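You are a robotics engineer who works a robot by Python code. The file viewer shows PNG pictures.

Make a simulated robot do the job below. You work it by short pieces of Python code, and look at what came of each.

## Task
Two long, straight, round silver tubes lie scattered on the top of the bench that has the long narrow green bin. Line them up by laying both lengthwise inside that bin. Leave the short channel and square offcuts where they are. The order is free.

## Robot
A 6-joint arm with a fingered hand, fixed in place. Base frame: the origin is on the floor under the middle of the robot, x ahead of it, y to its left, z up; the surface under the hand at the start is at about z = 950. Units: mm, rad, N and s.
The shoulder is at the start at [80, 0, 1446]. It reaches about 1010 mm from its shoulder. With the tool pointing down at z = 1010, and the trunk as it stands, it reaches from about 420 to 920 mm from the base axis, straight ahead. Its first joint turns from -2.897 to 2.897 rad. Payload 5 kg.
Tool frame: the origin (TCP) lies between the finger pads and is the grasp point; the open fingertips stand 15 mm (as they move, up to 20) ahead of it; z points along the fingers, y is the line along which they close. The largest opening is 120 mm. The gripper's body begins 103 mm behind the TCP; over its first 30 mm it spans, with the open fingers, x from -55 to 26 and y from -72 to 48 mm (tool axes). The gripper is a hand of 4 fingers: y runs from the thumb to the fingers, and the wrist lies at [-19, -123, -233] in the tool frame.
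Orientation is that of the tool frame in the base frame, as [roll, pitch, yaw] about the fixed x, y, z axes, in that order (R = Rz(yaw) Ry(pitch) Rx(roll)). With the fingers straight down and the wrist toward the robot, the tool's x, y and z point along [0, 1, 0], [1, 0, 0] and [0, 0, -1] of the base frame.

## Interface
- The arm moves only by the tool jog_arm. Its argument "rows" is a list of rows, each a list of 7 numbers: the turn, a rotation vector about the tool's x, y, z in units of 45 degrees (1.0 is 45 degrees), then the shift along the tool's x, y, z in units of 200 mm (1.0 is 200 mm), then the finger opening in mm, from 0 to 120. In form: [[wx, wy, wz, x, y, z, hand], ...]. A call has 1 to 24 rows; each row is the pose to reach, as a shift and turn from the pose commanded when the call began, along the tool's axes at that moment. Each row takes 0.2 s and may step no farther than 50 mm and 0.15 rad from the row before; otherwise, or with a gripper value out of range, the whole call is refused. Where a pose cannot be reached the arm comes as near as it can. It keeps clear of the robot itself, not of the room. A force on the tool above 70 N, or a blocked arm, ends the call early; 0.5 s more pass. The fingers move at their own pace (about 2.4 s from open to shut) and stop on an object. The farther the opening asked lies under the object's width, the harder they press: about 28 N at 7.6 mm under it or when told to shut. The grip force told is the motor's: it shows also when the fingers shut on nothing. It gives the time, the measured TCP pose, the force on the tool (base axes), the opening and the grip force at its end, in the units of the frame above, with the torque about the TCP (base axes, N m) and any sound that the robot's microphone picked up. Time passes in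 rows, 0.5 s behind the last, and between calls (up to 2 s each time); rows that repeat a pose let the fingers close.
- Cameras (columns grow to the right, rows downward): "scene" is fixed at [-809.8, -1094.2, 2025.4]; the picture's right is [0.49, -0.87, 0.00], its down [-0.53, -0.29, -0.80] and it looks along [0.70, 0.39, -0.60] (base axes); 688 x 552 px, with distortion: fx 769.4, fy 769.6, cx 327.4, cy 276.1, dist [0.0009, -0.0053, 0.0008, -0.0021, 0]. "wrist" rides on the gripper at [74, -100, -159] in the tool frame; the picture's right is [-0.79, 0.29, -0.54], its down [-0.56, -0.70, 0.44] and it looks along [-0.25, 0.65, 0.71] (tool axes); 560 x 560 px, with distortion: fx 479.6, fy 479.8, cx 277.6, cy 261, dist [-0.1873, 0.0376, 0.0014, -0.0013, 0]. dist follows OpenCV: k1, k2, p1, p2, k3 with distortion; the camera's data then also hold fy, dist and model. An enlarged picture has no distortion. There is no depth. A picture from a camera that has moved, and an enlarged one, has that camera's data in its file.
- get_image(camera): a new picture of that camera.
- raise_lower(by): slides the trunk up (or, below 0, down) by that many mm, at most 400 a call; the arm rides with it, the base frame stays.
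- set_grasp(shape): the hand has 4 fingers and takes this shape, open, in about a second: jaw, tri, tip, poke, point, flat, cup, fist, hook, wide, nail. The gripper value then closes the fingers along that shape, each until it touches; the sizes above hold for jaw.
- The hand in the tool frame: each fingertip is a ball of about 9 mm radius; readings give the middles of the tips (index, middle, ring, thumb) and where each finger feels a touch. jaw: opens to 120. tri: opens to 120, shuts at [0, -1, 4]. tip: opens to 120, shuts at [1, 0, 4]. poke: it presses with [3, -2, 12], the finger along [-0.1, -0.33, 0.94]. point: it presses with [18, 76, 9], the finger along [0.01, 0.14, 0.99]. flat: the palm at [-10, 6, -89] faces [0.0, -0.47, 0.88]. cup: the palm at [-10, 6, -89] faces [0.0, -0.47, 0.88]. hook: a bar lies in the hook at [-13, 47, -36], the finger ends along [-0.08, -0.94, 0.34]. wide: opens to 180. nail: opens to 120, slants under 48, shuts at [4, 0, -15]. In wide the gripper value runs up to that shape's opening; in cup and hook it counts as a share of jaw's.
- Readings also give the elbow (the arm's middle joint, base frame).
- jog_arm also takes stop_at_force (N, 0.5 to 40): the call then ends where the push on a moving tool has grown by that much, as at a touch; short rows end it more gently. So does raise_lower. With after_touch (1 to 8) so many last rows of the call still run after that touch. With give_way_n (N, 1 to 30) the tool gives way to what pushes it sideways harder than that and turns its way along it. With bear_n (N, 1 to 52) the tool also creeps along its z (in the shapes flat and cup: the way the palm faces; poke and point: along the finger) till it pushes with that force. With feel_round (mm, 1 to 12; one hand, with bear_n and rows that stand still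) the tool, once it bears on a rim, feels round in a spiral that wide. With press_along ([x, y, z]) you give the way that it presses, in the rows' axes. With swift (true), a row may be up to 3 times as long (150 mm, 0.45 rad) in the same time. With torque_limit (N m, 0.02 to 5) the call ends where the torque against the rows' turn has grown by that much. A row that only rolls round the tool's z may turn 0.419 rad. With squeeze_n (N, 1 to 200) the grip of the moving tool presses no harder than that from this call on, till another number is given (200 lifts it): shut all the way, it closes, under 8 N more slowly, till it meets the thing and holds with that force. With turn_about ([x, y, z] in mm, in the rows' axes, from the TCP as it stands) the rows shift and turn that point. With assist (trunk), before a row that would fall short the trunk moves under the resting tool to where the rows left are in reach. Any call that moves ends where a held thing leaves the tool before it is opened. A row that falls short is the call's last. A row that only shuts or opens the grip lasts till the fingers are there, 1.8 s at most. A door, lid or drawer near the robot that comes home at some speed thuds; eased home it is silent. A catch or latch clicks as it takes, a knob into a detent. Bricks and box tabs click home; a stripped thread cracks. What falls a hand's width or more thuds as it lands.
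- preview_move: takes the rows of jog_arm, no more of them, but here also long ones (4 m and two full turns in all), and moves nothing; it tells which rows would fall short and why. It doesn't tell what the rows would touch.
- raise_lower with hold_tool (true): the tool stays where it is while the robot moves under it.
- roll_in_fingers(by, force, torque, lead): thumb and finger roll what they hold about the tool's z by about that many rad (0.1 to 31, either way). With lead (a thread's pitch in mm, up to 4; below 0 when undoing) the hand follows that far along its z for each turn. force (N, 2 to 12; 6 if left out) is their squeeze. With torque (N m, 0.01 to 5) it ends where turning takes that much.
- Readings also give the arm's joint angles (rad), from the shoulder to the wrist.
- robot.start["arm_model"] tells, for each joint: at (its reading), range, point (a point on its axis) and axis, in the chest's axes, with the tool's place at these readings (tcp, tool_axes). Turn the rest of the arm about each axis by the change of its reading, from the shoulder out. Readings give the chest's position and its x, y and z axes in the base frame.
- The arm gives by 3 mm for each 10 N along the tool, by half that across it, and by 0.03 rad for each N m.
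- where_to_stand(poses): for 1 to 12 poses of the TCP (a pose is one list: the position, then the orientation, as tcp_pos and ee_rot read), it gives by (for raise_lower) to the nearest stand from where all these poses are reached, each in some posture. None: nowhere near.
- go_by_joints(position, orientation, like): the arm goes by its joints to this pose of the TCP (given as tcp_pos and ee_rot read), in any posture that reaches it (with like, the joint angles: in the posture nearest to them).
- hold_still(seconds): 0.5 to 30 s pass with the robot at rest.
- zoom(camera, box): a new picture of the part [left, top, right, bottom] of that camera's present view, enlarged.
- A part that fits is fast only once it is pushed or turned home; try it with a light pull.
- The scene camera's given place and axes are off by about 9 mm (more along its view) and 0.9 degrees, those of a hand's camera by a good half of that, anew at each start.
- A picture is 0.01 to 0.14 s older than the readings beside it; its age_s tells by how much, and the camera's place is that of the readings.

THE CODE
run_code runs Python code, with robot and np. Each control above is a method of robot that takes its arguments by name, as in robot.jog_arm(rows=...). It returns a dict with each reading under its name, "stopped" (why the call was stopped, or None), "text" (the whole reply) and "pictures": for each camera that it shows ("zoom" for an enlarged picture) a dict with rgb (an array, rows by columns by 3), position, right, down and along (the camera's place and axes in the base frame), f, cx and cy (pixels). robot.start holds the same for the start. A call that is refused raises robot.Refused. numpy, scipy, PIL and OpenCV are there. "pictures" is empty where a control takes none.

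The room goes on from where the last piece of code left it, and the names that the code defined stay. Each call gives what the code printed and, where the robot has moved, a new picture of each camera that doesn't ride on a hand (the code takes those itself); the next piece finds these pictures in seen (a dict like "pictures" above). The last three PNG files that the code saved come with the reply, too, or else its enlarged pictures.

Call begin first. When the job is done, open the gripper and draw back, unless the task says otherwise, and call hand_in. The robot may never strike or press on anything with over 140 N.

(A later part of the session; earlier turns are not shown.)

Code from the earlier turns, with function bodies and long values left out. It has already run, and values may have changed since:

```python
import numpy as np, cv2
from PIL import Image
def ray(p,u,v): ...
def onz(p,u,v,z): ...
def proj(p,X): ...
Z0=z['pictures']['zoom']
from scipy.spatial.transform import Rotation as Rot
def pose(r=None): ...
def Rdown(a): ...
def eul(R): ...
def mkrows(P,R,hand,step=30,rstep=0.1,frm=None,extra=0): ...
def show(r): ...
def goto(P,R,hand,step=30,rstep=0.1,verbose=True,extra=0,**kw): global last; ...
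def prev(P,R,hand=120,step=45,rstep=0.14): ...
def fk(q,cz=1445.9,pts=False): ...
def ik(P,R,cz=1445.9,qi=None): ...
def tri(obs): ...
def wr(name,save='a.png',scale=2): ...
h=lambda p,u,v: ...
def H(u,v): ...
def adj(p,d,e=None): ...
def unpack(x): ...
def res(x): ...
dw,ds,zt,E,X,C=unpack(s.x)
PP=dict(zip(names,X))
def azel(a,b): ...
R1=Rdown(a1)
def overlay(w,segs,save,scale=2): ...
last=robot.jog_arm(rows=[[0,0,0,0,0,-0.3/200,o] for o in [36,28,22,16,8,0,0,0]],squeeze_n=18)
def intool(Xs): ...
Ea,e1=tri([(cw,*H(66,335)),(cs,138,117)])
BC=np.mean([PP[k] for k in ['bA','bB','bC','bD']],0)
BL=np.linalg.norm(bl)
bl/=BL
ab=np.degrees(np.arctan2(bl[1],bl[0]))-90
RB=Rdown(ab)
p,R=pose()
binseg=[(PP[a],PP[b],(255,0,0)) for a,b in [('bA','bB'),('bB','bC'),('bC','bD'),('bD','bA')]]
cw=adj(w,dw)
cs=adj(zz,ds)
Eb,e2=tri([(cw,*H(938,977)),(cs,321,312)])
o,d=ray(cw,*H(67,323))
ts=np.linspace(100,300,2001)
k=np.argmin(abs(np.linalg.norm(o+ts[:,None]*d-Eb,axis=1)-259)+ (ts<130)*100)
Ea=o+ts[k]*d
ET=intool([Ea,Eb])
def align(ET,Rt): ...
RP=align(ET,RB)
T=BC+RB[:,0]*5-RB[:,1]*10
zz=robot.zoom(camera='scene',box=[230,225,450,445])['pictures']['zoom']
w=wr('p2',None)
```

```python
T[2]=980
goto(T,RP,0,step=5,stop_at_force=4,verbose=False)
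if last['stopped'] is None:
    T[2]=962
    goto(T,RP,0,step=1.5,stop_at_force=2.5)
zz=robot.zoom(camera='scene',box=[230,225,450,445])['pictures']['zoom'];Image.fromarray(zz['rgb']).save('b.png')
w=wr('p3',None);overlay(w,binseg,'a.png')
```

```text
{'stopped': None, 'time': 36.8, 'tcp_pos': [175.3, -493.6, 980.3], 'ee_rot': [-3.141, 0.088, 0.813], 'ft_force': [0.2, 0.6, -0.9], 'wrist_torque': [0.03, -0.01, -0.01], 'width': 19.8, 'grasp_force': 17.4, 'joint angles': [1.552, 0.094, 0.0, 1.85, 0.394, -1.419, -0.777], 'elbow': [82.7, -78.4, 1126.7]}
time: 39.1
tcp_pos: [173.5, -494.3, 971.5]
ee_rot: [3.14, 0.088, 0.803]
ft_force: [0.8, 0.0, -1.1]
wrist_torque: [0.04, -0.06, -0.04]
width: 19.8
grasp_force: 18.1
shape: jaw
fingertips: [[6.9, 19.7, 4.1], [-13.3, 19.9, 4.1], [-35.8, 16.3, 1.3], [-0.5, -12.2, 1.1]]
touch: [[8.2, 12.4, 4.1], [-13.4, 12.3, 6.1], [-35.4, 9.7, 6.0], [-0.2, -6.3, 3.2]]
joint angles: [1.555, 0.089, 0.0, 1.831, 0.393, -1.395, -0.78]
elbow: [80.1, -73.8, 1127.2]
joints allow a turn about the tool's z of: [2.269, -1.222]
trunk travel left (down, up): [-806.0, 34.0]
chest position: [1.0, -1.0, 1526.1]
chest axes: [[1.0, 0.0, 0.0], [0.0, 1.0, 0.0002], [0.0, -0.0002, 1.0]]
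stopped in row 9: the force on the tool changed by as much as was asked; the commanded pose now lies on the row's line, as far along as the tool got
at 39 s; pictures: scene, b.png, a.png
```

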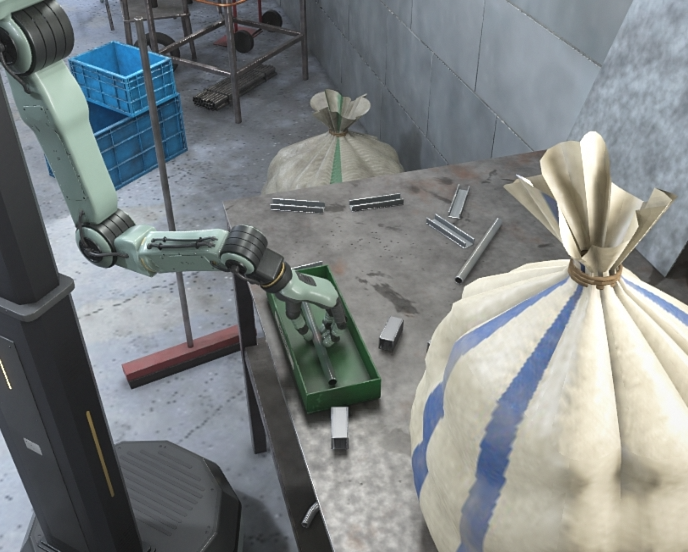

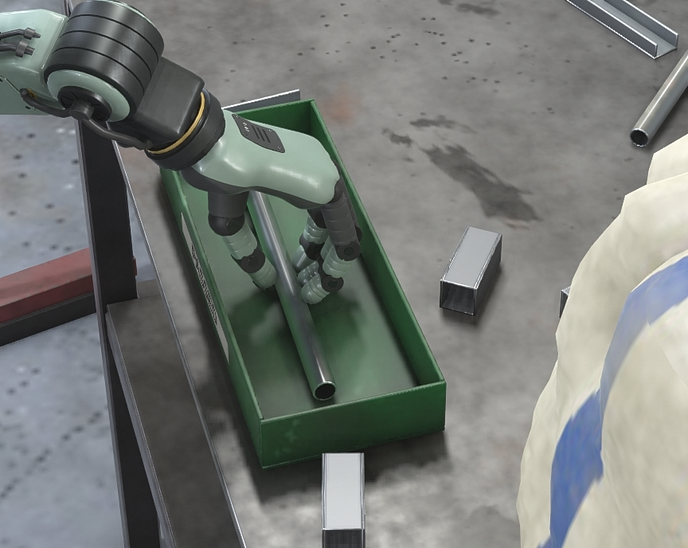

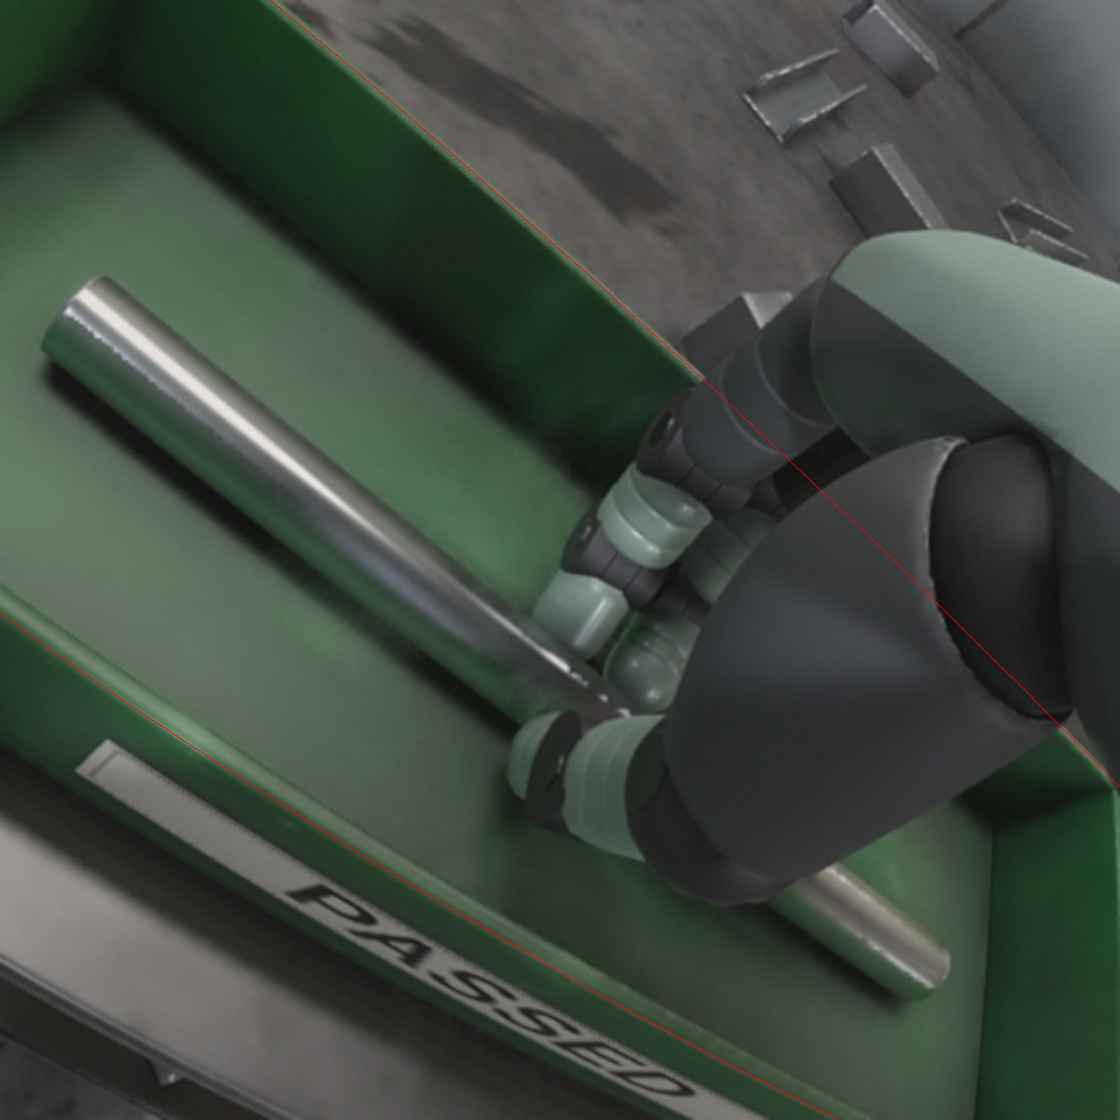

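```python
last=robot.jog_arm(rows=[[0,0,0,0,0,0,o] for o in [14,18,22,26,30,30,30,30]]);print(last['text'])
zz=robot.zoom(camera='scene',box=[230,225,450,445])['pictures']['zoom'];Image.fromarray(zz['rgb']).save('b.png')
w=wr('p4',None);overlay(w,binseg,'a.png')
```

```text
time: 41.5
tcp_pos: [175.0, -494.3, 970.7]
ee_rot: [3.14, 0.089, 0.803]
ft_force: [-0.5, -0.3, 0.7]
mean force: [-0.01, 0.13, -0.3]
wrist_torque: [-0.05, -0.05, 0.04]
width: 29.8
grasp_force: 0.0
shape: jaw
fingertips: [[7.8, 24.0, 4.4], [-15.3, 24.5, 3.7], [-35.6, 24.5, 1.2], [0.0, -25.0, 2.8]]
joint angles: [1.552, 0.087, 0.0, 1.833, 0.393, -1.393, -0.778]
elbow: [81.9, -73.9, 1127.3]
joints allow a turn about the tool's z of: [2.269, -1.222]
trunk travel left (down, up): [-806.0, 34.0]
chest position: [1.0, -0.9, 1526.1]
chest axes: [[1.0, 0.0, 0.0], [0.0, 1.0, 0.0001], [0.0, -0.0001, 1.0]]
at 42 s; pictures: scene, b.png, a.png
```

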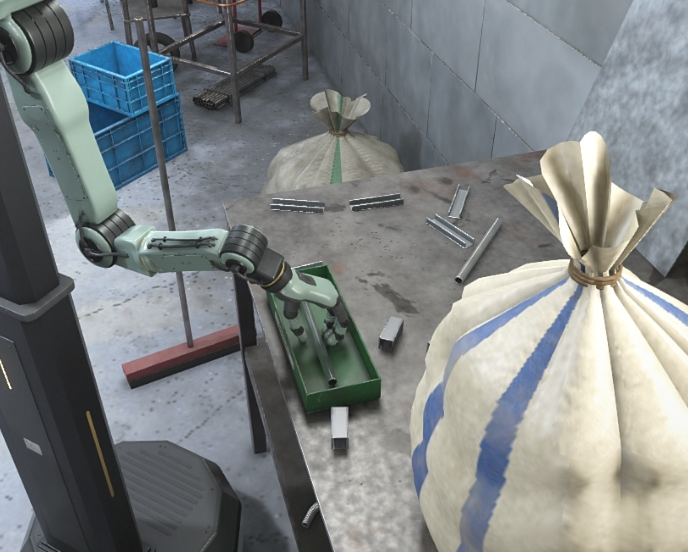

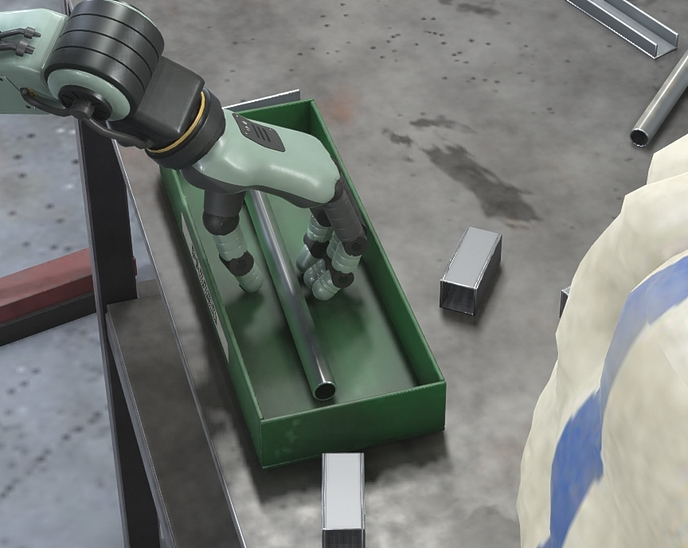

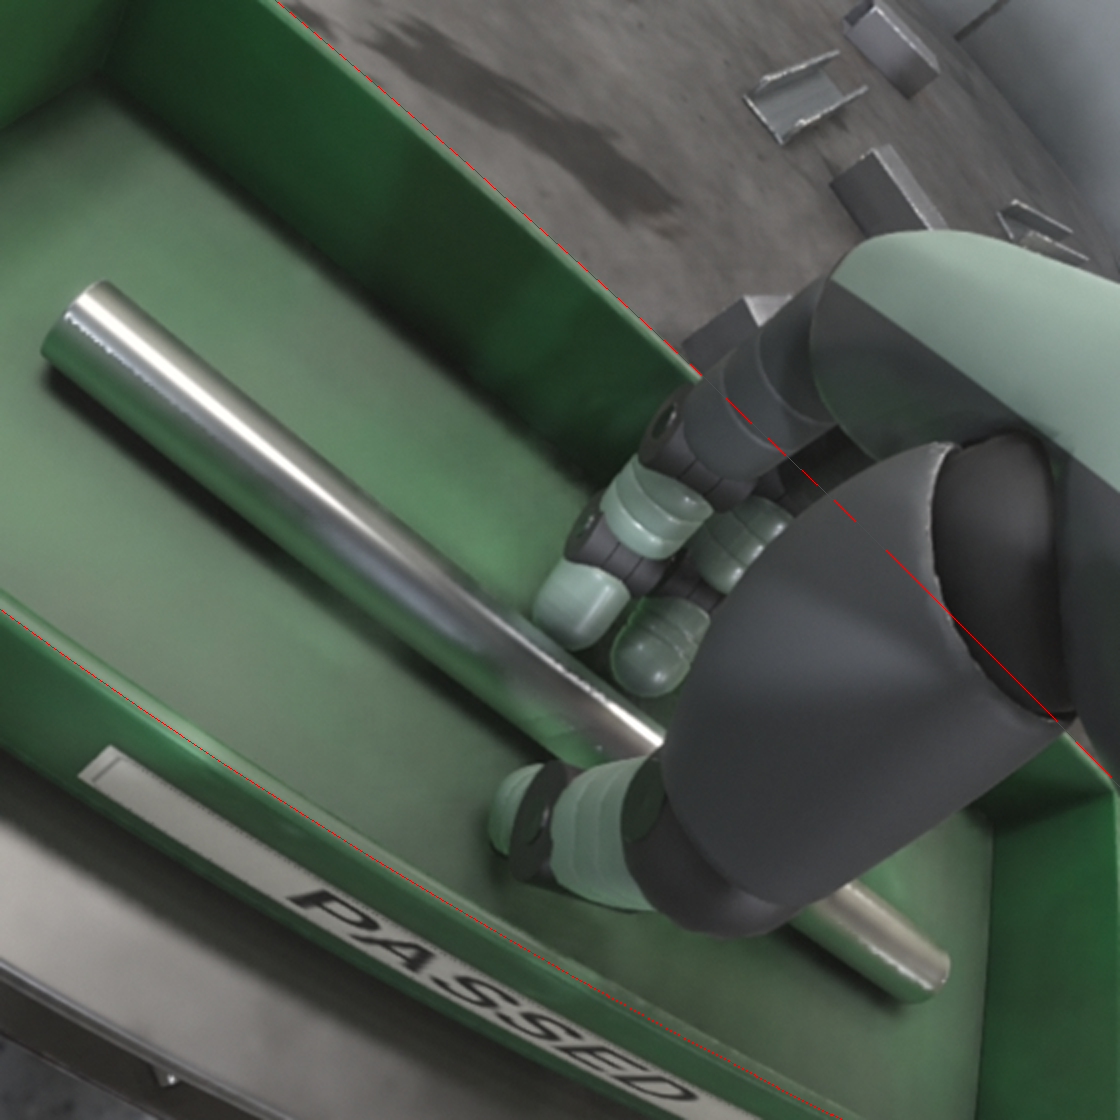

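```python
def inbin(X): return (np.array(X)-BC)@RB*[1,1,-1]+[0,0,BC[2]]
cw=adj(w,dw);cs=adj(zz,ds)
Eb,e2=tri([(cw,*H(930,979)),(cs,324,391)]);print(inbin(Eb),e2,inbin(onz(cw,*H(72,319),Eb[2])))
p,R=pose();print(inbin(p))
goto(p+[0,0,15],R,32,step=4,verbose=False)
goto(p+[0,0,70],RB,32,step=12,verbose=False)
def binP(x,y,z):
    P=BC+RB[:,0]*x+RB[:,1]*y;P[2]=z;return P
goto(binP(10,22-69,1040),RB,120,step=10,extra=8)
zz=robot.zoom(camera='scene',box=[230,225,450,445])['pictures']['zoom'];Image.fromarray(zz['rgb']).save('b.png')
w=wr('n1',None);overlay(w,binseg,'a.png')
print(inbin(onz(cs,186,546,950)),[inbin(onz(adj(Z0,ds),u,v,950)) for u,v in [(186,546),(50,92)]])
```

```text
[-130.367   -9.853  966.251] [0.5, 0.5] [130.557  -4.139 966.251]
[  5.1    -8.537 970.7  ]
{'stopped': None, 'time': 42.8, 'tcp_pos': [174.7, -494.7, 985.9], 'ee_rot': [3.14, 0.089, 0.803], 'ft_force': [0.3, -0.4, 0.2], 'wrist_torque': [0.01, 0.02, -0.01], 'width': 32.0, 'grasp_force': 0.1, 'joint angles': [1.553, 0.098, 0.0, 1.864, 0.389, -1.431, -0.764], 'elbow': [81.3, -78.5, 1125.0]}
{'stopped': None, 'time': 44.2, 'tcp_pos': [173.8, -492.7, 1041.8], 'ee_rot': [-3.141, 0.001, 0.788], 'ft_force': [0.2, -0.1, -0.1], 'wrist_torque': [-0.03, 0.01, -0.01], 'width': 32.0, 'grasp_force': 0.0, 'joint angles': [1.585, 0.175, 0.0, 1.937, 0.449, -1.623, -0.665], 'elbow': [79.1, -109.7, 1131.5]}
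time: 46.6
tcp_pos: [152.7, -464.8, 1038.9]
ee_rot: [-3.139, -0.001, 0.788]
ft_force: [0.3, -0.4, -0.1]
mean force: [-0.01, 0.11, -0.1]
wrist_torque: [-0.01, 0.03, 0.01]
width: 119.3
grasp_force: 0.0
shape: jaw
fingertips: [[8.4, 68.9, 3.3], [-15.2, 68.2, 4.9], [-35.4, 69.2, -0.1], [0.3, -68.4, 2.5]]
joint angles: [1.644, 0.108, 0.0, 2.014, 0.476, -1.656, -0.703]
elbow: [71.4, -82.0, 1127.0]
joints allow a turn about the tool's z of: [1.92, -0.698]
trunk travel left (down, up): [-806.0, 34.0]
chest position: [1.0, -1.0, 1526.1]
chest axes: [[1.0, 0.0, 0.0], [0.0, 1.0, 0.0002], [0.0, -0.0002, 1.0]]
[-231.536 -139.17   950.   ] [array([-274.526, -106.379,  950.   ]), array([576.036, -96.463, 950.   ])]
at 47 s; pictures: scene, b.png, a.png
```

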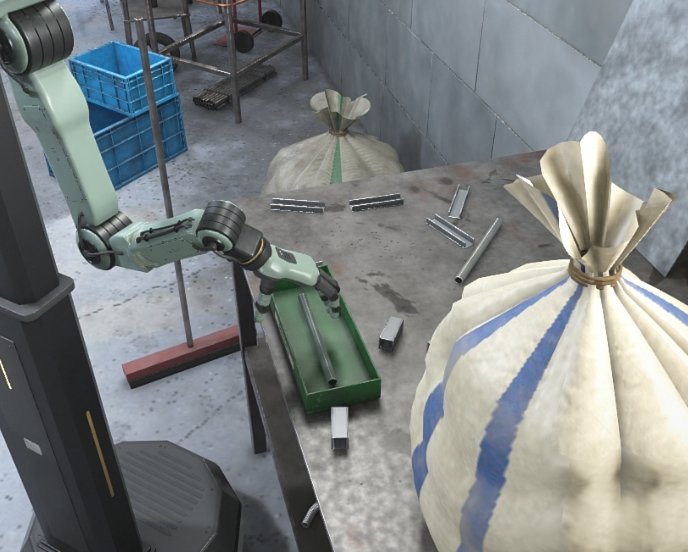

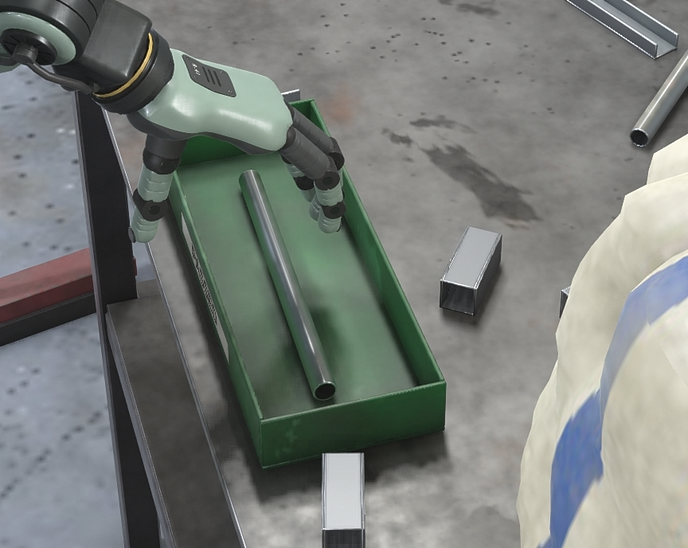

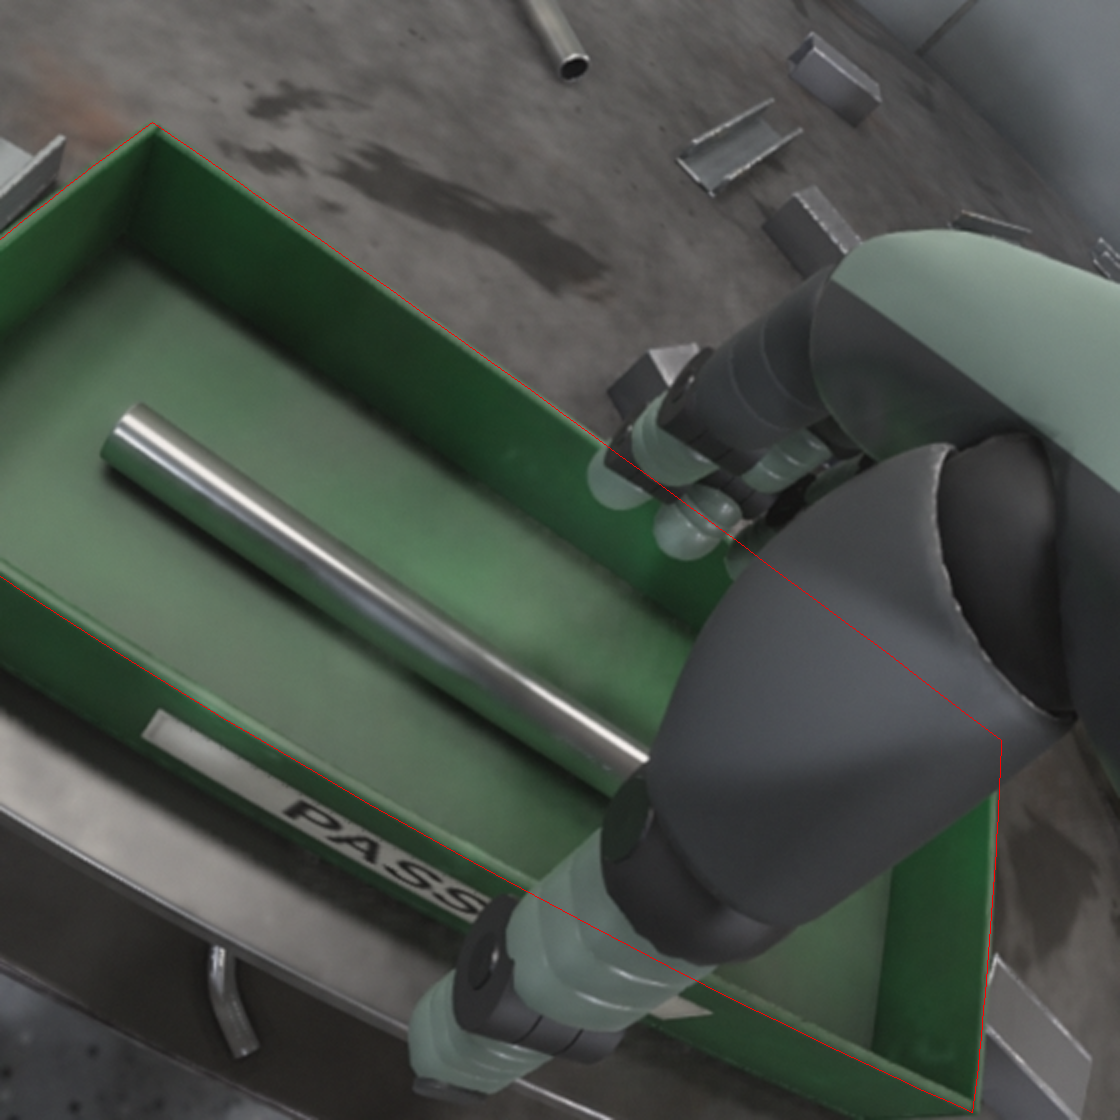

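```python
print(robot.preview_move(rows=mkrows(binP(12,-101,974),RB,120,30))['text'])
goto(binP(12,-48,974),RB,120,step=5,stop_at_force=3,verbose=False)
if last['stopped'] is None:
    goto(binP(12,-78,974),RB,120,step=2,stop_at_force=5)
print(inbin(pose()[0]))
zz=robot.zoom(camera='scene',box=[230,225,450,445])['pictures']['zoom'];Image.fromarray(zz['rgb']).save('b.png')
w=wr('n2',None);overlay(w,binseg,'a.png')
```

```text
every row is in reach
fingertips at the last pose, as now bent (base frame): [[169.0, -467.0, 970.0], [152.0, -482.0, 969.0], [138.0, -498.0, 974.0], [65.0, -375.0, 972.0]]
{'stopped': None, 'time': 49.7, 'tcp_pos': [152.3, -462.2, 972.9], 'ee_rot': [-3.139, -0.001, 0.788], 'ft_force': [0.3, -0.2, -0.3], 'wrist_torque': [-0.01, -0.01, 0.0], 'width': 119.3, 'grasp_force': 0.0, 'joint angles': [1.642, 0.049, 0.0, 1.887, 0.475, -1.489, -0.789], 'elbow': [76.9, -57.5, 1124.7]}
time: 53.4
tcp_pos: [129.8, -440.2, 975.4]
ee_rot: [-3.141, -0.001, 0.788]
ft_force: [0.1, -0.6, 1.7]
wrist_torque: [0.02, -0.01, 0.01]
width: 119.9
grasp_force: 0.1
shape: jaw
fingertips: [[8.4, 68.9, 3.3], [-13.8, 70.1, 5.0], [-35.4, 69.2, -0.1], [0.4, -69.4, 2.7]]
touch: [-, [-14.3, 62.6, 7.0], -, -]
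joint angles: [1.709, 0.003, 0.0, 1.941, 0.503, -1.525, -0.84]
elbow: [73.9, -37.0, 1120.7]
joints allow a turn about the tool's z of: [2.269, -0.873]
trunk travel left (down, up): [-806.0, 34.0]
chest position: [1.0, -1.0, 1526.1]
chest axes: [[1.0, 0.0, 0.0], [0.0, 1.0, 0.0002], [0.0, -0.0002, 1.0]]
[ 11.553 -78.738 975.4  ]
at 53 s; pictures: scene, b.png, a.png
```

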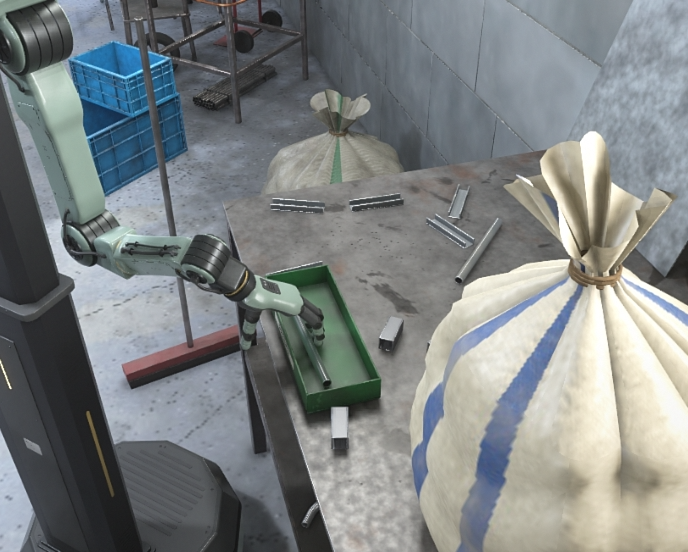

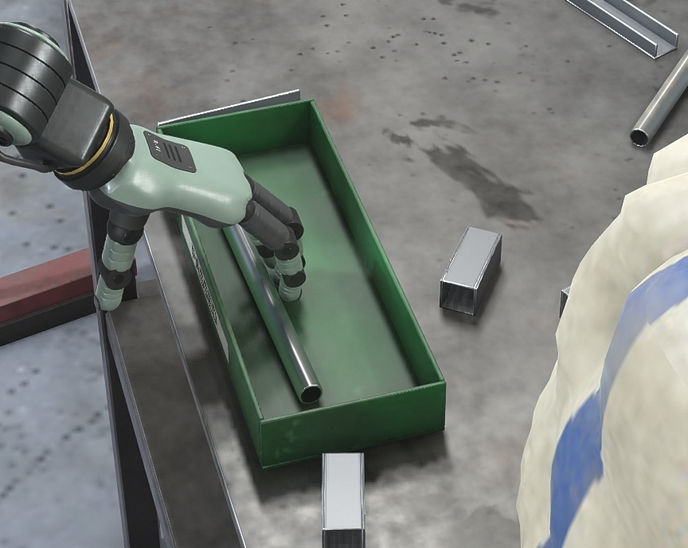

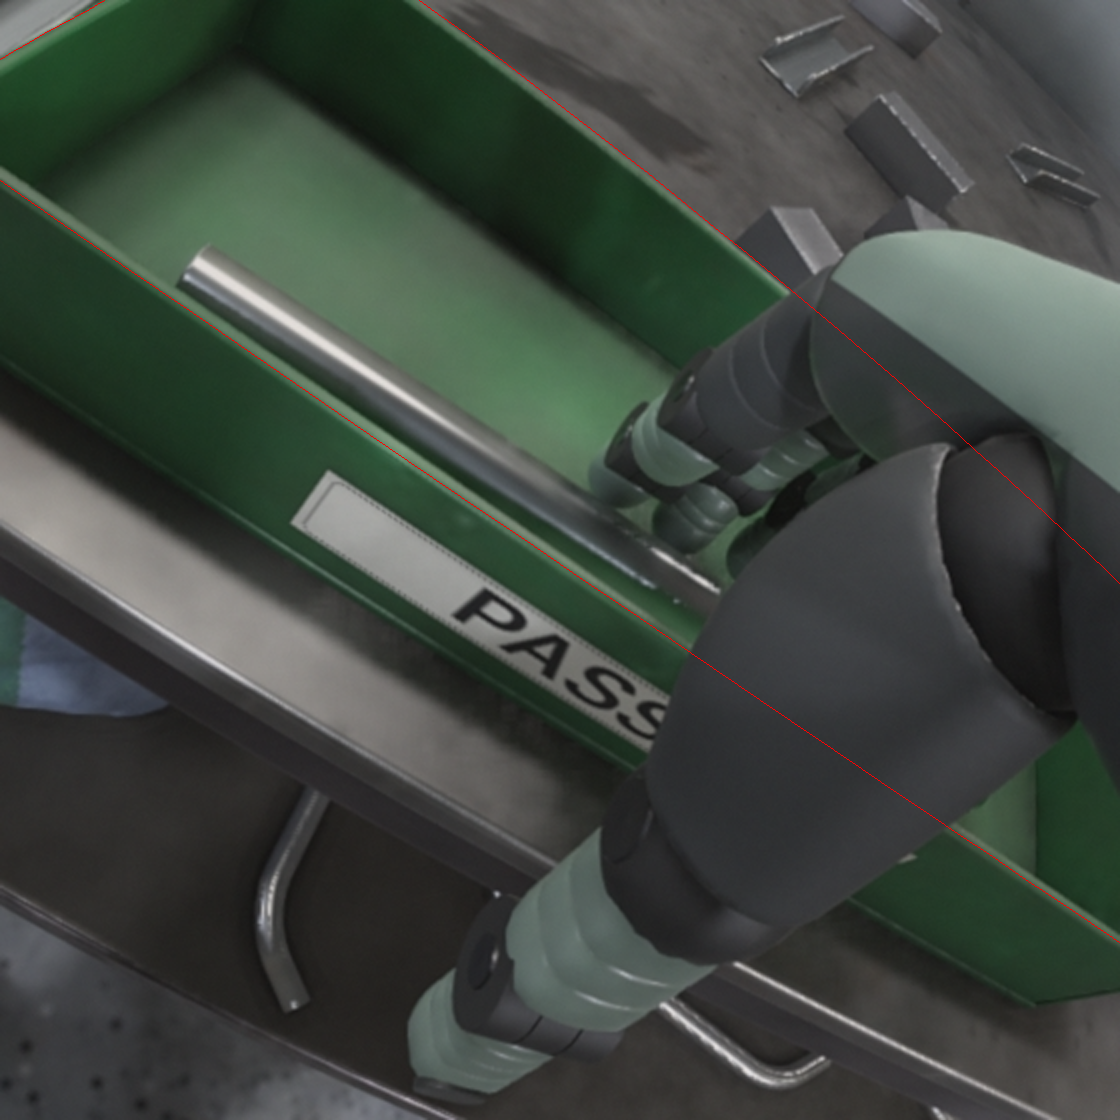

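```python
goto(binP(12,-104,974),RB,120,step=1.5,stop_at_force=4)
print(inbin(pose()[0]))
goto(binP(12,-90,976),RB,120,step=3,verbose=False)
goto(binP(12,-75,1060),RB,120,step=12,verbose=False)
zz=robot.zoom(camera='scene',box=[230,225,450,445])['pictures']['zoom'];Image.fromarray(zz['rgb']).save('b.png')
w=wr('n3',None);overlay(w,binseg,'a.png')
```

```text
time: 57.3
tcp_pos: [112.0, -421.0, 973.3]
ee_rot: [-3.141, -0.001, 0.788]
ft_force: [1.1, -0.4, 0.4]
wrist_torque: [0.0, -0.02, 0.01]
width: 119.9
grasp_force: 0.0
shape: jaw
fingertips: [[8.4, 68.9, 3.3], [-13.5, 69.2, 4.6], [-35.4, 69.2, -0.1], [0.4, -69.4, 2.7]]
touch: [-, [-14.2, 60.8, 5.6], -, -]
joint angles: [1.765, -0.035, 0.0, 1.977, 0.524, -1.552, -0.885]
elbow: [74.4, -24.7, 1118.4]
joints allow a turn about the tool's z of: [2.269, -0.873]
trunk travel left (down, up): [-806.0, 34.0]
chest position: [1.0, -1.0, 1526.1]
chest axes: [[1.0, 0.0, 0.0], [0.0, 1.0, 0.0002], [0.0, -0.0002, 1.0]]
[  12.603 -104.899  973.3  ]
{'stopped': None, 'time': 58.8, 'tcp_pos': [122.5, -432.6, 976.3], 'ee_rot': [3.136, 0.001, 0.787], 'ft_force': [-0.1, 0.0, -0.5], 'wrist_torque': [0.04, 0.05, -0.01], 'width': 119.9, 'grasp_force': 0.0, 'joint angles': [1.733, -0.016, 0.0, 1.963, 0.515, -1.534, -0.859], 'elbow': [75.1, -32.7, 1119.1]}
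{'stopped': None, 'time': 60.9, 'tcp_pos': [132.7, -443.0, 1058.6], 'ee_rot': [-3.14, 0.003, 0.788], 'ft_force': [0.4, -0.8, -0.3], 'wrist_torque': [0.03, -0.02, 0.01], 'width': 119.9, 'grasp_force': 0.0, 'joint angles': [1.698, 0.089, 0.0, 2.11, 0.504, -1.744, -0.709], 'elbow': [71.7, -70.3, 1123.7]}
at 61 s; pictures: scene, b.png, a.png
```

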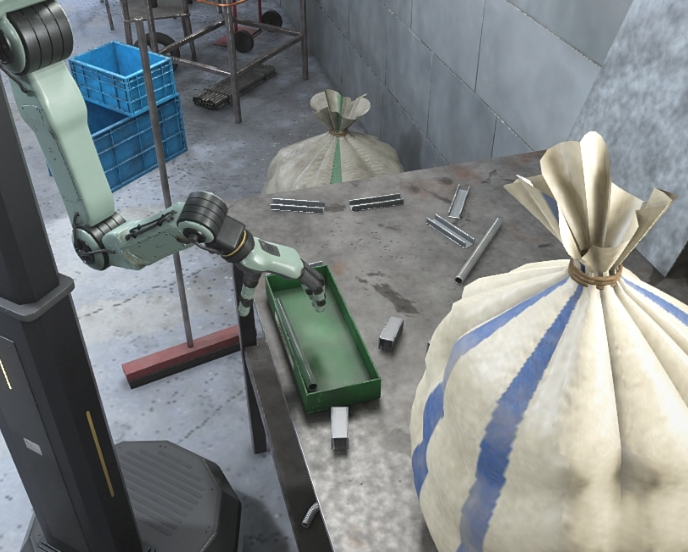

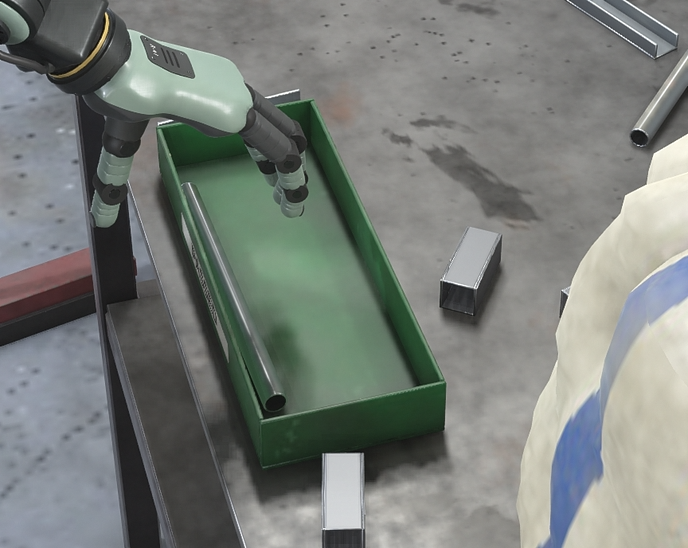

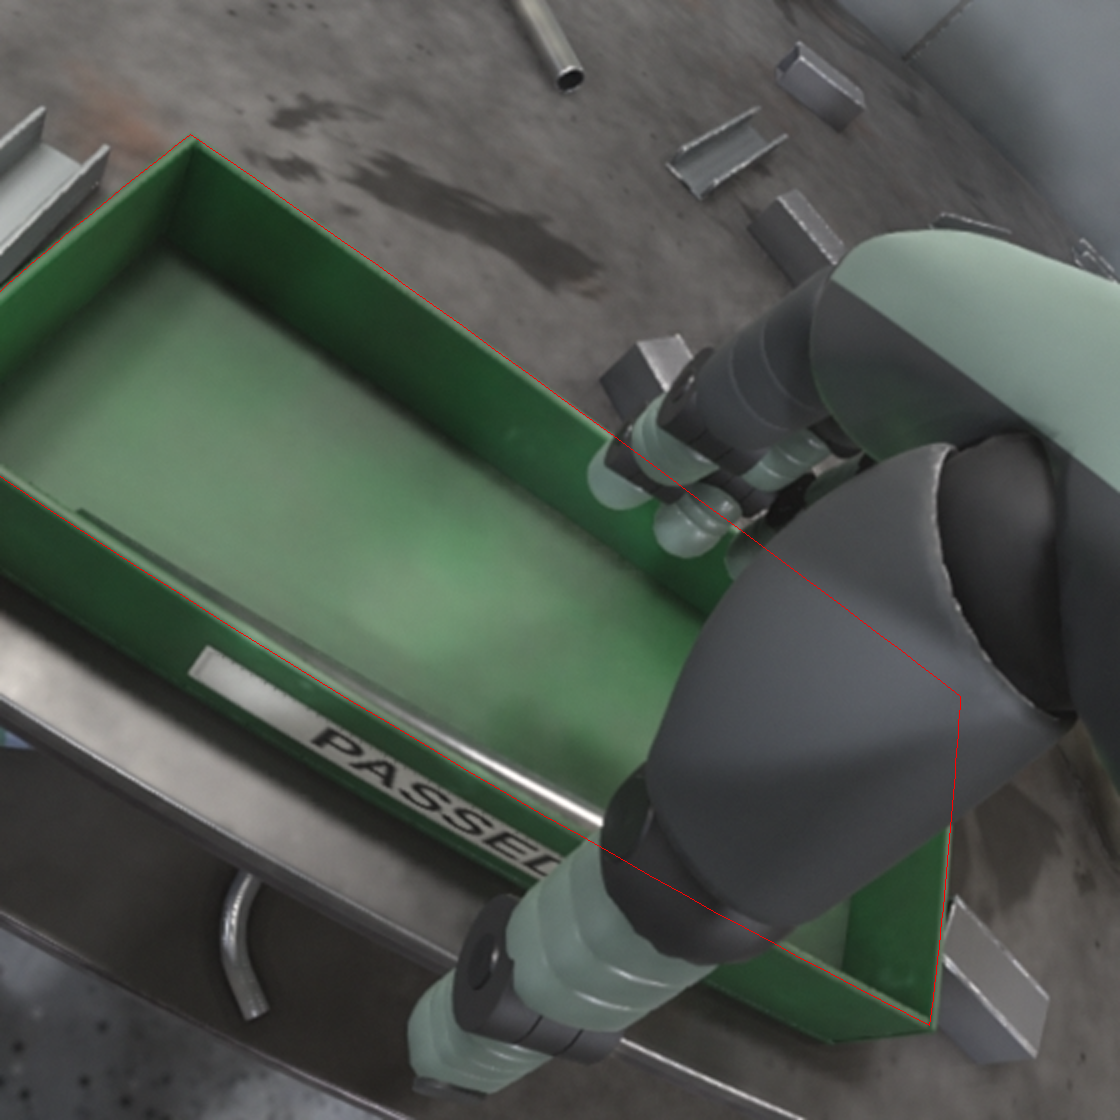

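```python
cs=adj(zz,ds);print(inbin(onz(cs,275,403,966)),inbin(onz(cs,189,188,966)))
R2=Rdown(azel(PP['t2a'],PP['t2b'])-90)
qi=np.array([0.85,1.0,0,0.8,-0.5,-1.2,0.9])
for x in [530,560,580,600]:
    for cz in [1526,1446,1366,1286]:
        q,e=ik(np.array([x,-680,965]),R2,cz,qi);q2,e2=ik(np.array([x,-680,1040]),R2,cz,qi);print(x,cz,q,round(e,1),round(e2,1),fk(q,cz,True)[3])
```

```text
[-131.266  -47.669  966.   ] [132.122 -54.009 966.   ]
530 1526 [ 0.917  1.031  0.     0.208 -0.553 -0.743  0.965] 21.6 0.0 [ 304.89  -293.478 1350.003]
530 1446 [ 0.913  1.027  0.     0.449 -0.454 -0.987  0.812] 0.0 0.0 [ 305.502 -292.193 1268.657]
530 1366 [ 0.913  0.991  0.     0.758 -0.398 -1.237  0.686] 0.0 0.0 [ 301.451 -286.942 1175.496]
530 1286 [ 0.913  1.044  0.     0.886 -0.38  -1.403  0.616] 0.0 0.0 [ 307.277 -294.484 1114.806]
560 1526 [ 0.886  1.035  0.     0.208 -0.569 -0.739  1.003] 36.4 11.7 [ 314.254 -287.117 1351.735]
560 1446 [ 0.882  1.141  0.     0.208 -0.515 -0.871  0.924] 10.3 0.0 [ 325.827 -298.677 1311.586]
560 1366 [ 0.88   1.099  0.     0.533 -0.433 -1.143  0.769] 0.0 0.0 [ 322.493 -293.732 1215.619]
560 1286 [ 0.88   1.124  0.     0.714 -0.404 -1.331  0.68 ] 0.0 0.0 [ 324.818 -296.544 1145.189]
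580 1526 [ 0.867  1.039  0.     0.208 -0.578 -0.736  1.027] 46.5 22.0 [ 320.128 -282.953 1352.924]
580 1446 [ 0.862  1.142  0.     0.208 -0.525 -0.864  0.948] 20.6 3.2 [ 331.723 -293.986 1312.161]
580 1366 [ 0.86   1.25   0.     0.208 -0.485 -0.991  0.879] 2.2 0.0 [ 340.463 -302.532 1274.565]
580 1286 [ 0.859  1.2    0.     0.552 -0.423 -1.26   0.736] 0.0 0.0 [ 337.236 -298.613 1174.747]
600 1526 [ 0.848  1.042  0.     0.208 -0.587 -0.733  1.05 ] 57.0 32.5 [ 325.724 -278.851 1354.127]
600 1446 [ 0.844  1.144  0.     0.208 -0.535 -0.856  0.972] 31.1 13.7 [ 337.314 -289.38  1312.762]
600 1366 [ 0.841  1.25   0.     0.208 -0.495 -0.98   0.903] 12.7 2.2 [ 346.129 -297.552 1274.547]
600 1286 [ 0.839  1.358  0.     0.208 -0.466 -1.097  0.843] 1.7 0.0 [ 351.592 -302.787 1238.036]
at 61 s; pictures: none, as the robot has not moved
```

```python
c5=C['v5']
for n,(u,v,hh) in dict(ch_a=(463,245,951),ch_b=(508,270,951),ch_c=(521,115,967),ch_d=(557,137,967),sqa=(557,268,951),sqb=(594,222,979),sqc=(680,288,979),sqd=(645,338,951),sq2a=(600,410,951),sq2b=(630,382,979),sq3=(501,558,951),sq4=(560,499,979)).items(): print(n,onz(c5,*H(u,v),hh))
def ortho(c,x0,x1,y0,y1,z,s=2):
    xs=np.arange(x0,x1,1/s);ys=np.arange(y1,y0,-1/s);XX,YY=np.meshgrid(xs,ys)
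    uv=proj(c,np.c_[XX.ravel(),YY.ravel(),np.full(XX.size,z)]).reshape(*XX.shape,2).astype(np.float32)
    im=cv2.remap(c['rgb'],uv[...,0],uv[...,1],cv2.INTER_CUBIC)
    for x in range(int(np.ceil(x0/100))*100,x1,100):
        cv2.line(im,(int((x-x0)*s),0),(int((x-x0)*s),im.shape[0]),(255,255,0),1);cv2.putText(im,str(x),(int((x-x0)*s)+2,12),0,.45,(255,255,0))
    for y in range(int(np.ceil(y0/100))*100,y1,100):
        cv2.line(im,(0,int((y1-y)*s)),(im.shape[1],int((y1-y)*s)),(255,255,0),1);cv2.putText(im,str(y),(2,int((y1-y)*s)-2),0,.45,(255,255,0))
    return im
Image.fromarray(ortho(c5,200,700,-900,-550,958)).save('a.png')
Image.fromarray(ortho(C['v2'],300,800,-900,-550,958)).save('b.png')
```

```text
ch_a [ 437.988 -738.537  951.   ]
ch_b [ 412.395 -754.507  951.   ]
ch_c [ 501.282 -853.156  967.   ]
ch_d [ 477.335 -867.997  967.   ]
sqa [ 400.048 -791.975  951.   ]
sqb [ 406.405 -813.675  979.   ]
sqc [ 343.343 -837.888  979.   ]
sqd [ 333.728 -813.554  951.   ]
sq2a [ 314.22 -734.66  951.  ]
sq2b [ 314.135 -735.921  979.   ]
sq3 [ 286.075 -609.434  951.   ]
sq4 [ 289.184 -636.773  979.   ]
at 61 s; pictures: a.png, b.png
```

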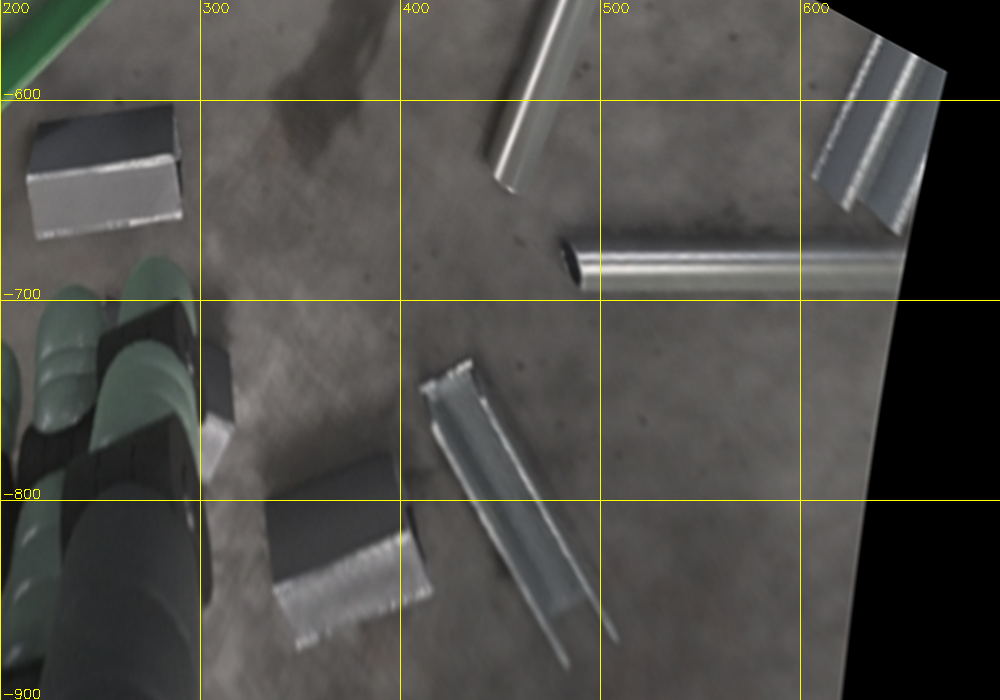

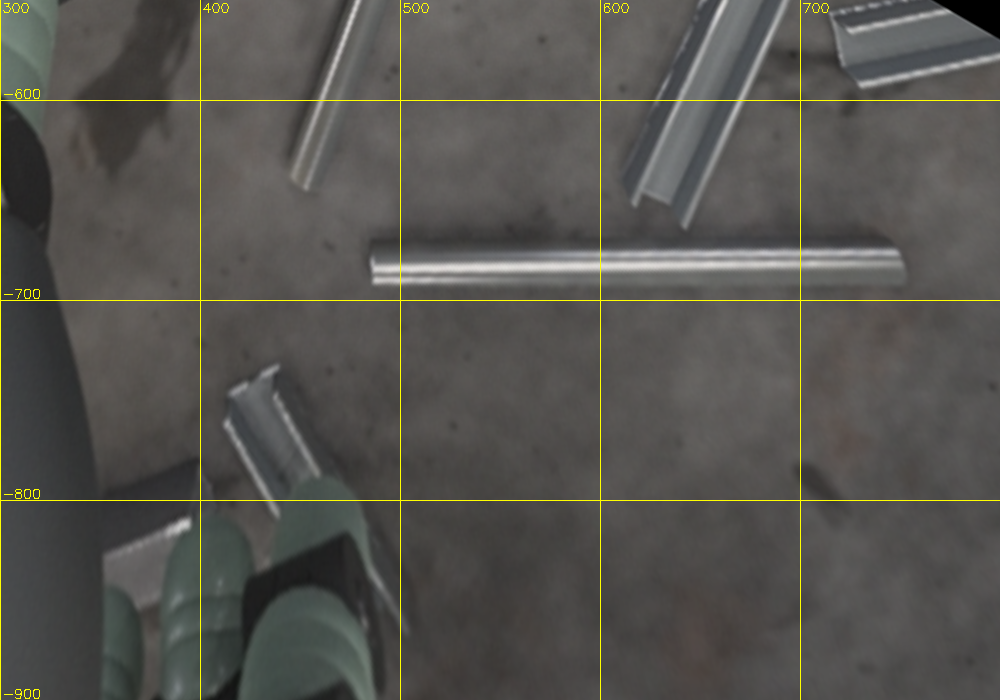

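```python
for x,zz_,cz in [(515,1060,1526),(515,1060,1320),(570,1005,1320),(570,965,1320),(515,965,1320),(560,1060,1320)]:
    q,e=ik(np.array([x,-680,zz_]),R2,cz,qi);print(x,zz_,cz,q,round(e,1),fk(q,cz,True)[3])
goto([300,-520,1080],Rdown(-60),60,step=25,verbose=False)
prev([515,-680,1070],R2,50)
goto([515,-680,1070],R2,50,step=22,verbose=False)
last=robot.raise_lower(by=-205,hold_tool=True);print(last['text'])
t2seg=[(PP['t2a'],PP['t2b'],(255,0,0))]
w=wr('h1',None);overlay(w,t2seg,'a.png')
```

```text
515 1060 1526 [ 0.93   0.947  0.     0.659 -0.414 -1.098  0.731] 0.0 [ 291.282 -283.655 1319.71 ]
515 1060 1320 [ 0.93   1.082  0.     0.991 -0.366 -1.531  0.548] 0.0 [ 305.967 -303.353 1163.125]
570 1005 1320 [ 0.87   1.163  0.     0.65  -0.411 -1.311  0.701] 0.0 [ 331.253 -297.868 1194.076]
570 965 1320 [ 0.87   1.142  0.     0.576 -0.423 -1.225  0.741] 0.0 [ 329.556 -295.859 1186.229]
515 965 1320 [ 0.93   0.98   0.     0.916 -0.374 -1.367  0.612] 0.0 [ 295.288 -289.026 1125.628]
560 1060 1320 [ 0.88   1.186  0.     0.764 -0.395 -1.434  0.636] 0.0 [ 329.872 -302.661 1203.056]
{'stopped': None, 'time': 63.1, 'tcp_pos': [299.1, -520.4, 1082.0], 'ee_rot': [3.139, 0.001, 0.525], 'ft_force': [-1.3, 0.4, -0.9], 'wrist_torque': [0.02, -0.02, 0.03], 'width': 59.7, 'grasp_force': 0.1, 'joint angles': [1.246, 0.276, 0.0, 1.925, 0.119, -1.562, -0.162], 'elbow': [128.5, -140.5, 1145.5]}
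every row is in reach
fingertips at the last pose, as now bent (base frame): [[524.0, -718.0, 1064.0], [502.0, -718.0, 1064.0], [481.0, -719.0, 1069.0], [516.0, -639.0, 1066.0]]
{'stopped': None, 'time': 66.2, 'tcp_pos': [518.0, -678.6, 1070.9], 'ee_rot': [-3.134, -0.003, 0.005], 'ft_force': [-0.8, -1.0, 0.4], 'wrist_torque': [-0.03, -0.02, 0.0], 'width': 51.1, 'grasp_force': 0.1, 'joint angles': [0.93, 0.951, 0.0, 0.682, -0.4, -1.126, 0.716], 'elbow': [290.9, -283.2, 1323.7]}
time: 69.7
tcp_pos: [516.7, -679.6, 1071.6]
ee_rot: [-3.139, -0.005, 0.006]
ft_force: [0.8, 0.7, 0.0]
wrist_torque: [0.02, 0.0, 0.02]
width: 51.1
grasp_force: 0.0
shape: jaw
fingertips: [[8.5, 34.0, 5.2], [-14.3, 34.3, 3.2], [-35.1, 35.1, -0.3], [0.5, -34.7, 3.7]]
joint angles: [0.93, 1.096, 0.0, 0.986, -0.36, -1.541, 0.546]
elbow: [306.8, -303.8, 1172.1]
trunk travel left (down, up): [-601.0, 239.0]
chest position: [-0.1, 0.2, 1323.9]
chest axes: [[1.0, 0.0, -0.0001], [0.0, 1.0, 0.0003], [0.0001, -0.0003, 1.0]]
at 70 s; pictures: scene, a.png
```

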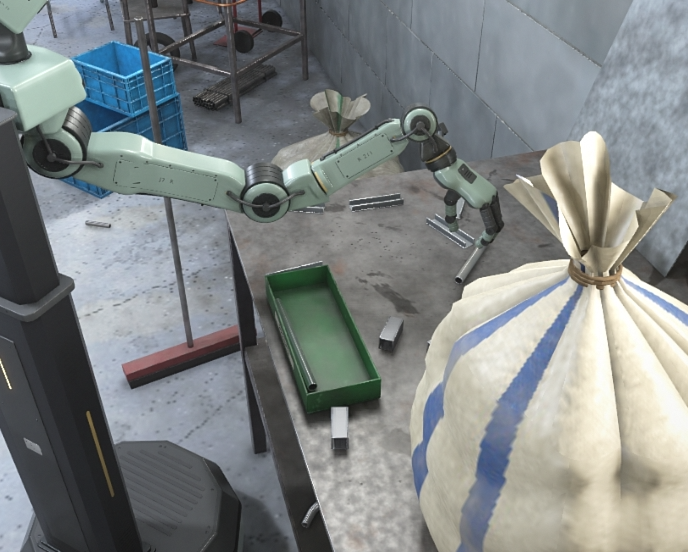

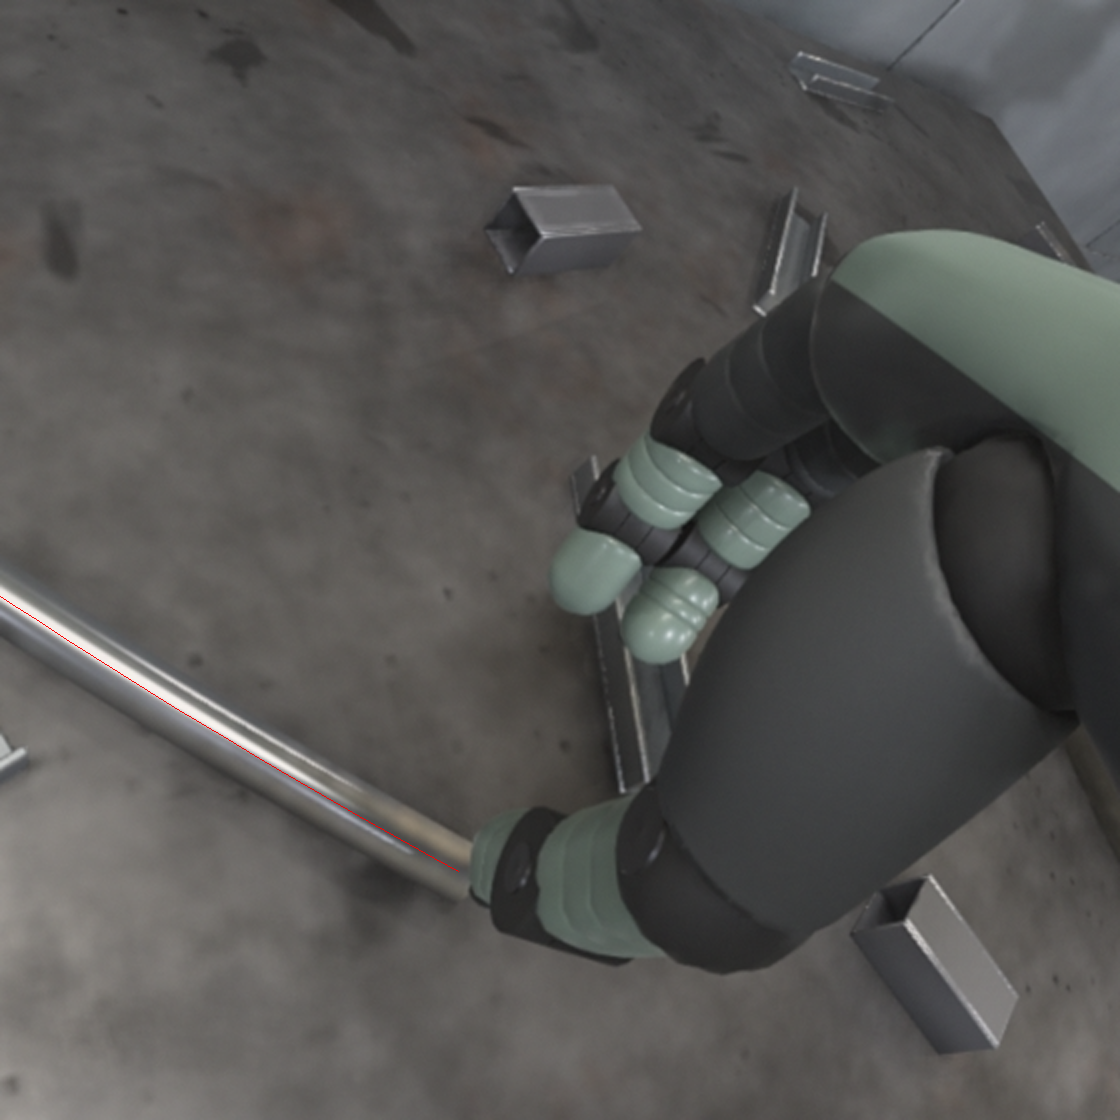

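```python
prev([570,-678,975],R2,46)
goto([570,-678,1000],R2,46,step=14,verbose=False)
goto([570,-678,975],R2,44,step=5,stop_at_force=3,verbose=False)
if last['stopped'] is None: goto([570,-678,960],R2,44,step=1.5,stop_at_force=3)
w=wr('h2',None);overlay(w,t2seg,'a.png')
zz=robot.zoom(camera='scene',box=[410,195,530,295])['pictures']['zoom'];Image.fromarray(zz['rgb']).save('b.png')
```

```text
every row is in reach
fingertips at the last pose, as now bent (base frame): [[577.0, -712.0, 968.0], [555.0, -712.0, 970.0], [534.0, -713.0, 974.0], [569.0, -643.0, 971.0]]
{'stopped': None, 'time': 71.5, 'tcp_pos': [569.0, -677.8, 999.3], 'ee_rot': [-3.138, 0.006, 0.005], 'ft_force': [0.0, -0.1, 0.0], 'wrist_torque': [0.02, 0.0, 0.02], 'width': 47.4, 'grasp_force': 0.1, 'joint angles': [0.869, 1.159, 0.0, 0.632, -0.415, -1.295, 0.707], 'elbow': [329.8, -297.5, 1197.5]}
{'stopped': None, 'time': 73.0, 'tcp_pos': [570.3, -677.9, 974.4], 'ee_rot': [3.14, 0.002, -0.003], 'ft_force': [0.3, 1.0, 0.5], 'wrist_torque': [-0.01, -0.01, -0.01], 'width': 45.1, 'grasp_force': 0.0, 'joint angles': [0.866, 1.141, 0.0, 0.593, -0.429, -1.241, 0.745], 'elbow': [332.3, -293.6, 1188.0]}
time: 75.2
tcp_pos: [571.0, -678.9, 964.7]
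ee_rot: [3.138, 0.0, 0.005]
ft_force: [0.0, -0.2, 1.5]
wrist_torque: [0.04, -0.03, -0.03]
width: 44.1
grasp_force: 0.1
shape: jaw
fingertips: [[7.9, 31.3, 5.2], [-13.8, 30.5, 4.8], [-34.5, 32.5, 0.3], [-0.1, -31.9, 4.5]]
touch: [-, -, -, [5.3, -36.5, 15.5]]
joint angles: [0.867, 1.136, 0.0, 0.581, -0.424, -1.223, 0.744]
elbow: [329.7, -295.9, 1187.0]
joints allow a turn about the tool's z of: [0.175, -1.047]
trunk travel left (down, up): [-603.0, 237.0]
chest position: [-0.5, 0.7, 1324.0]
chest axes: [[1.0, 0.0, 0.0002], [0.0, 1.0, -0.0001], [-0.0002, 0.0001, 1.0]]
stopped in row 9: the force on the tool changed by as much as was asked; the commanded pose now lies on the row's line, as far along as the tool got
at 75 s; pictures: scene, a.png, b.png
```

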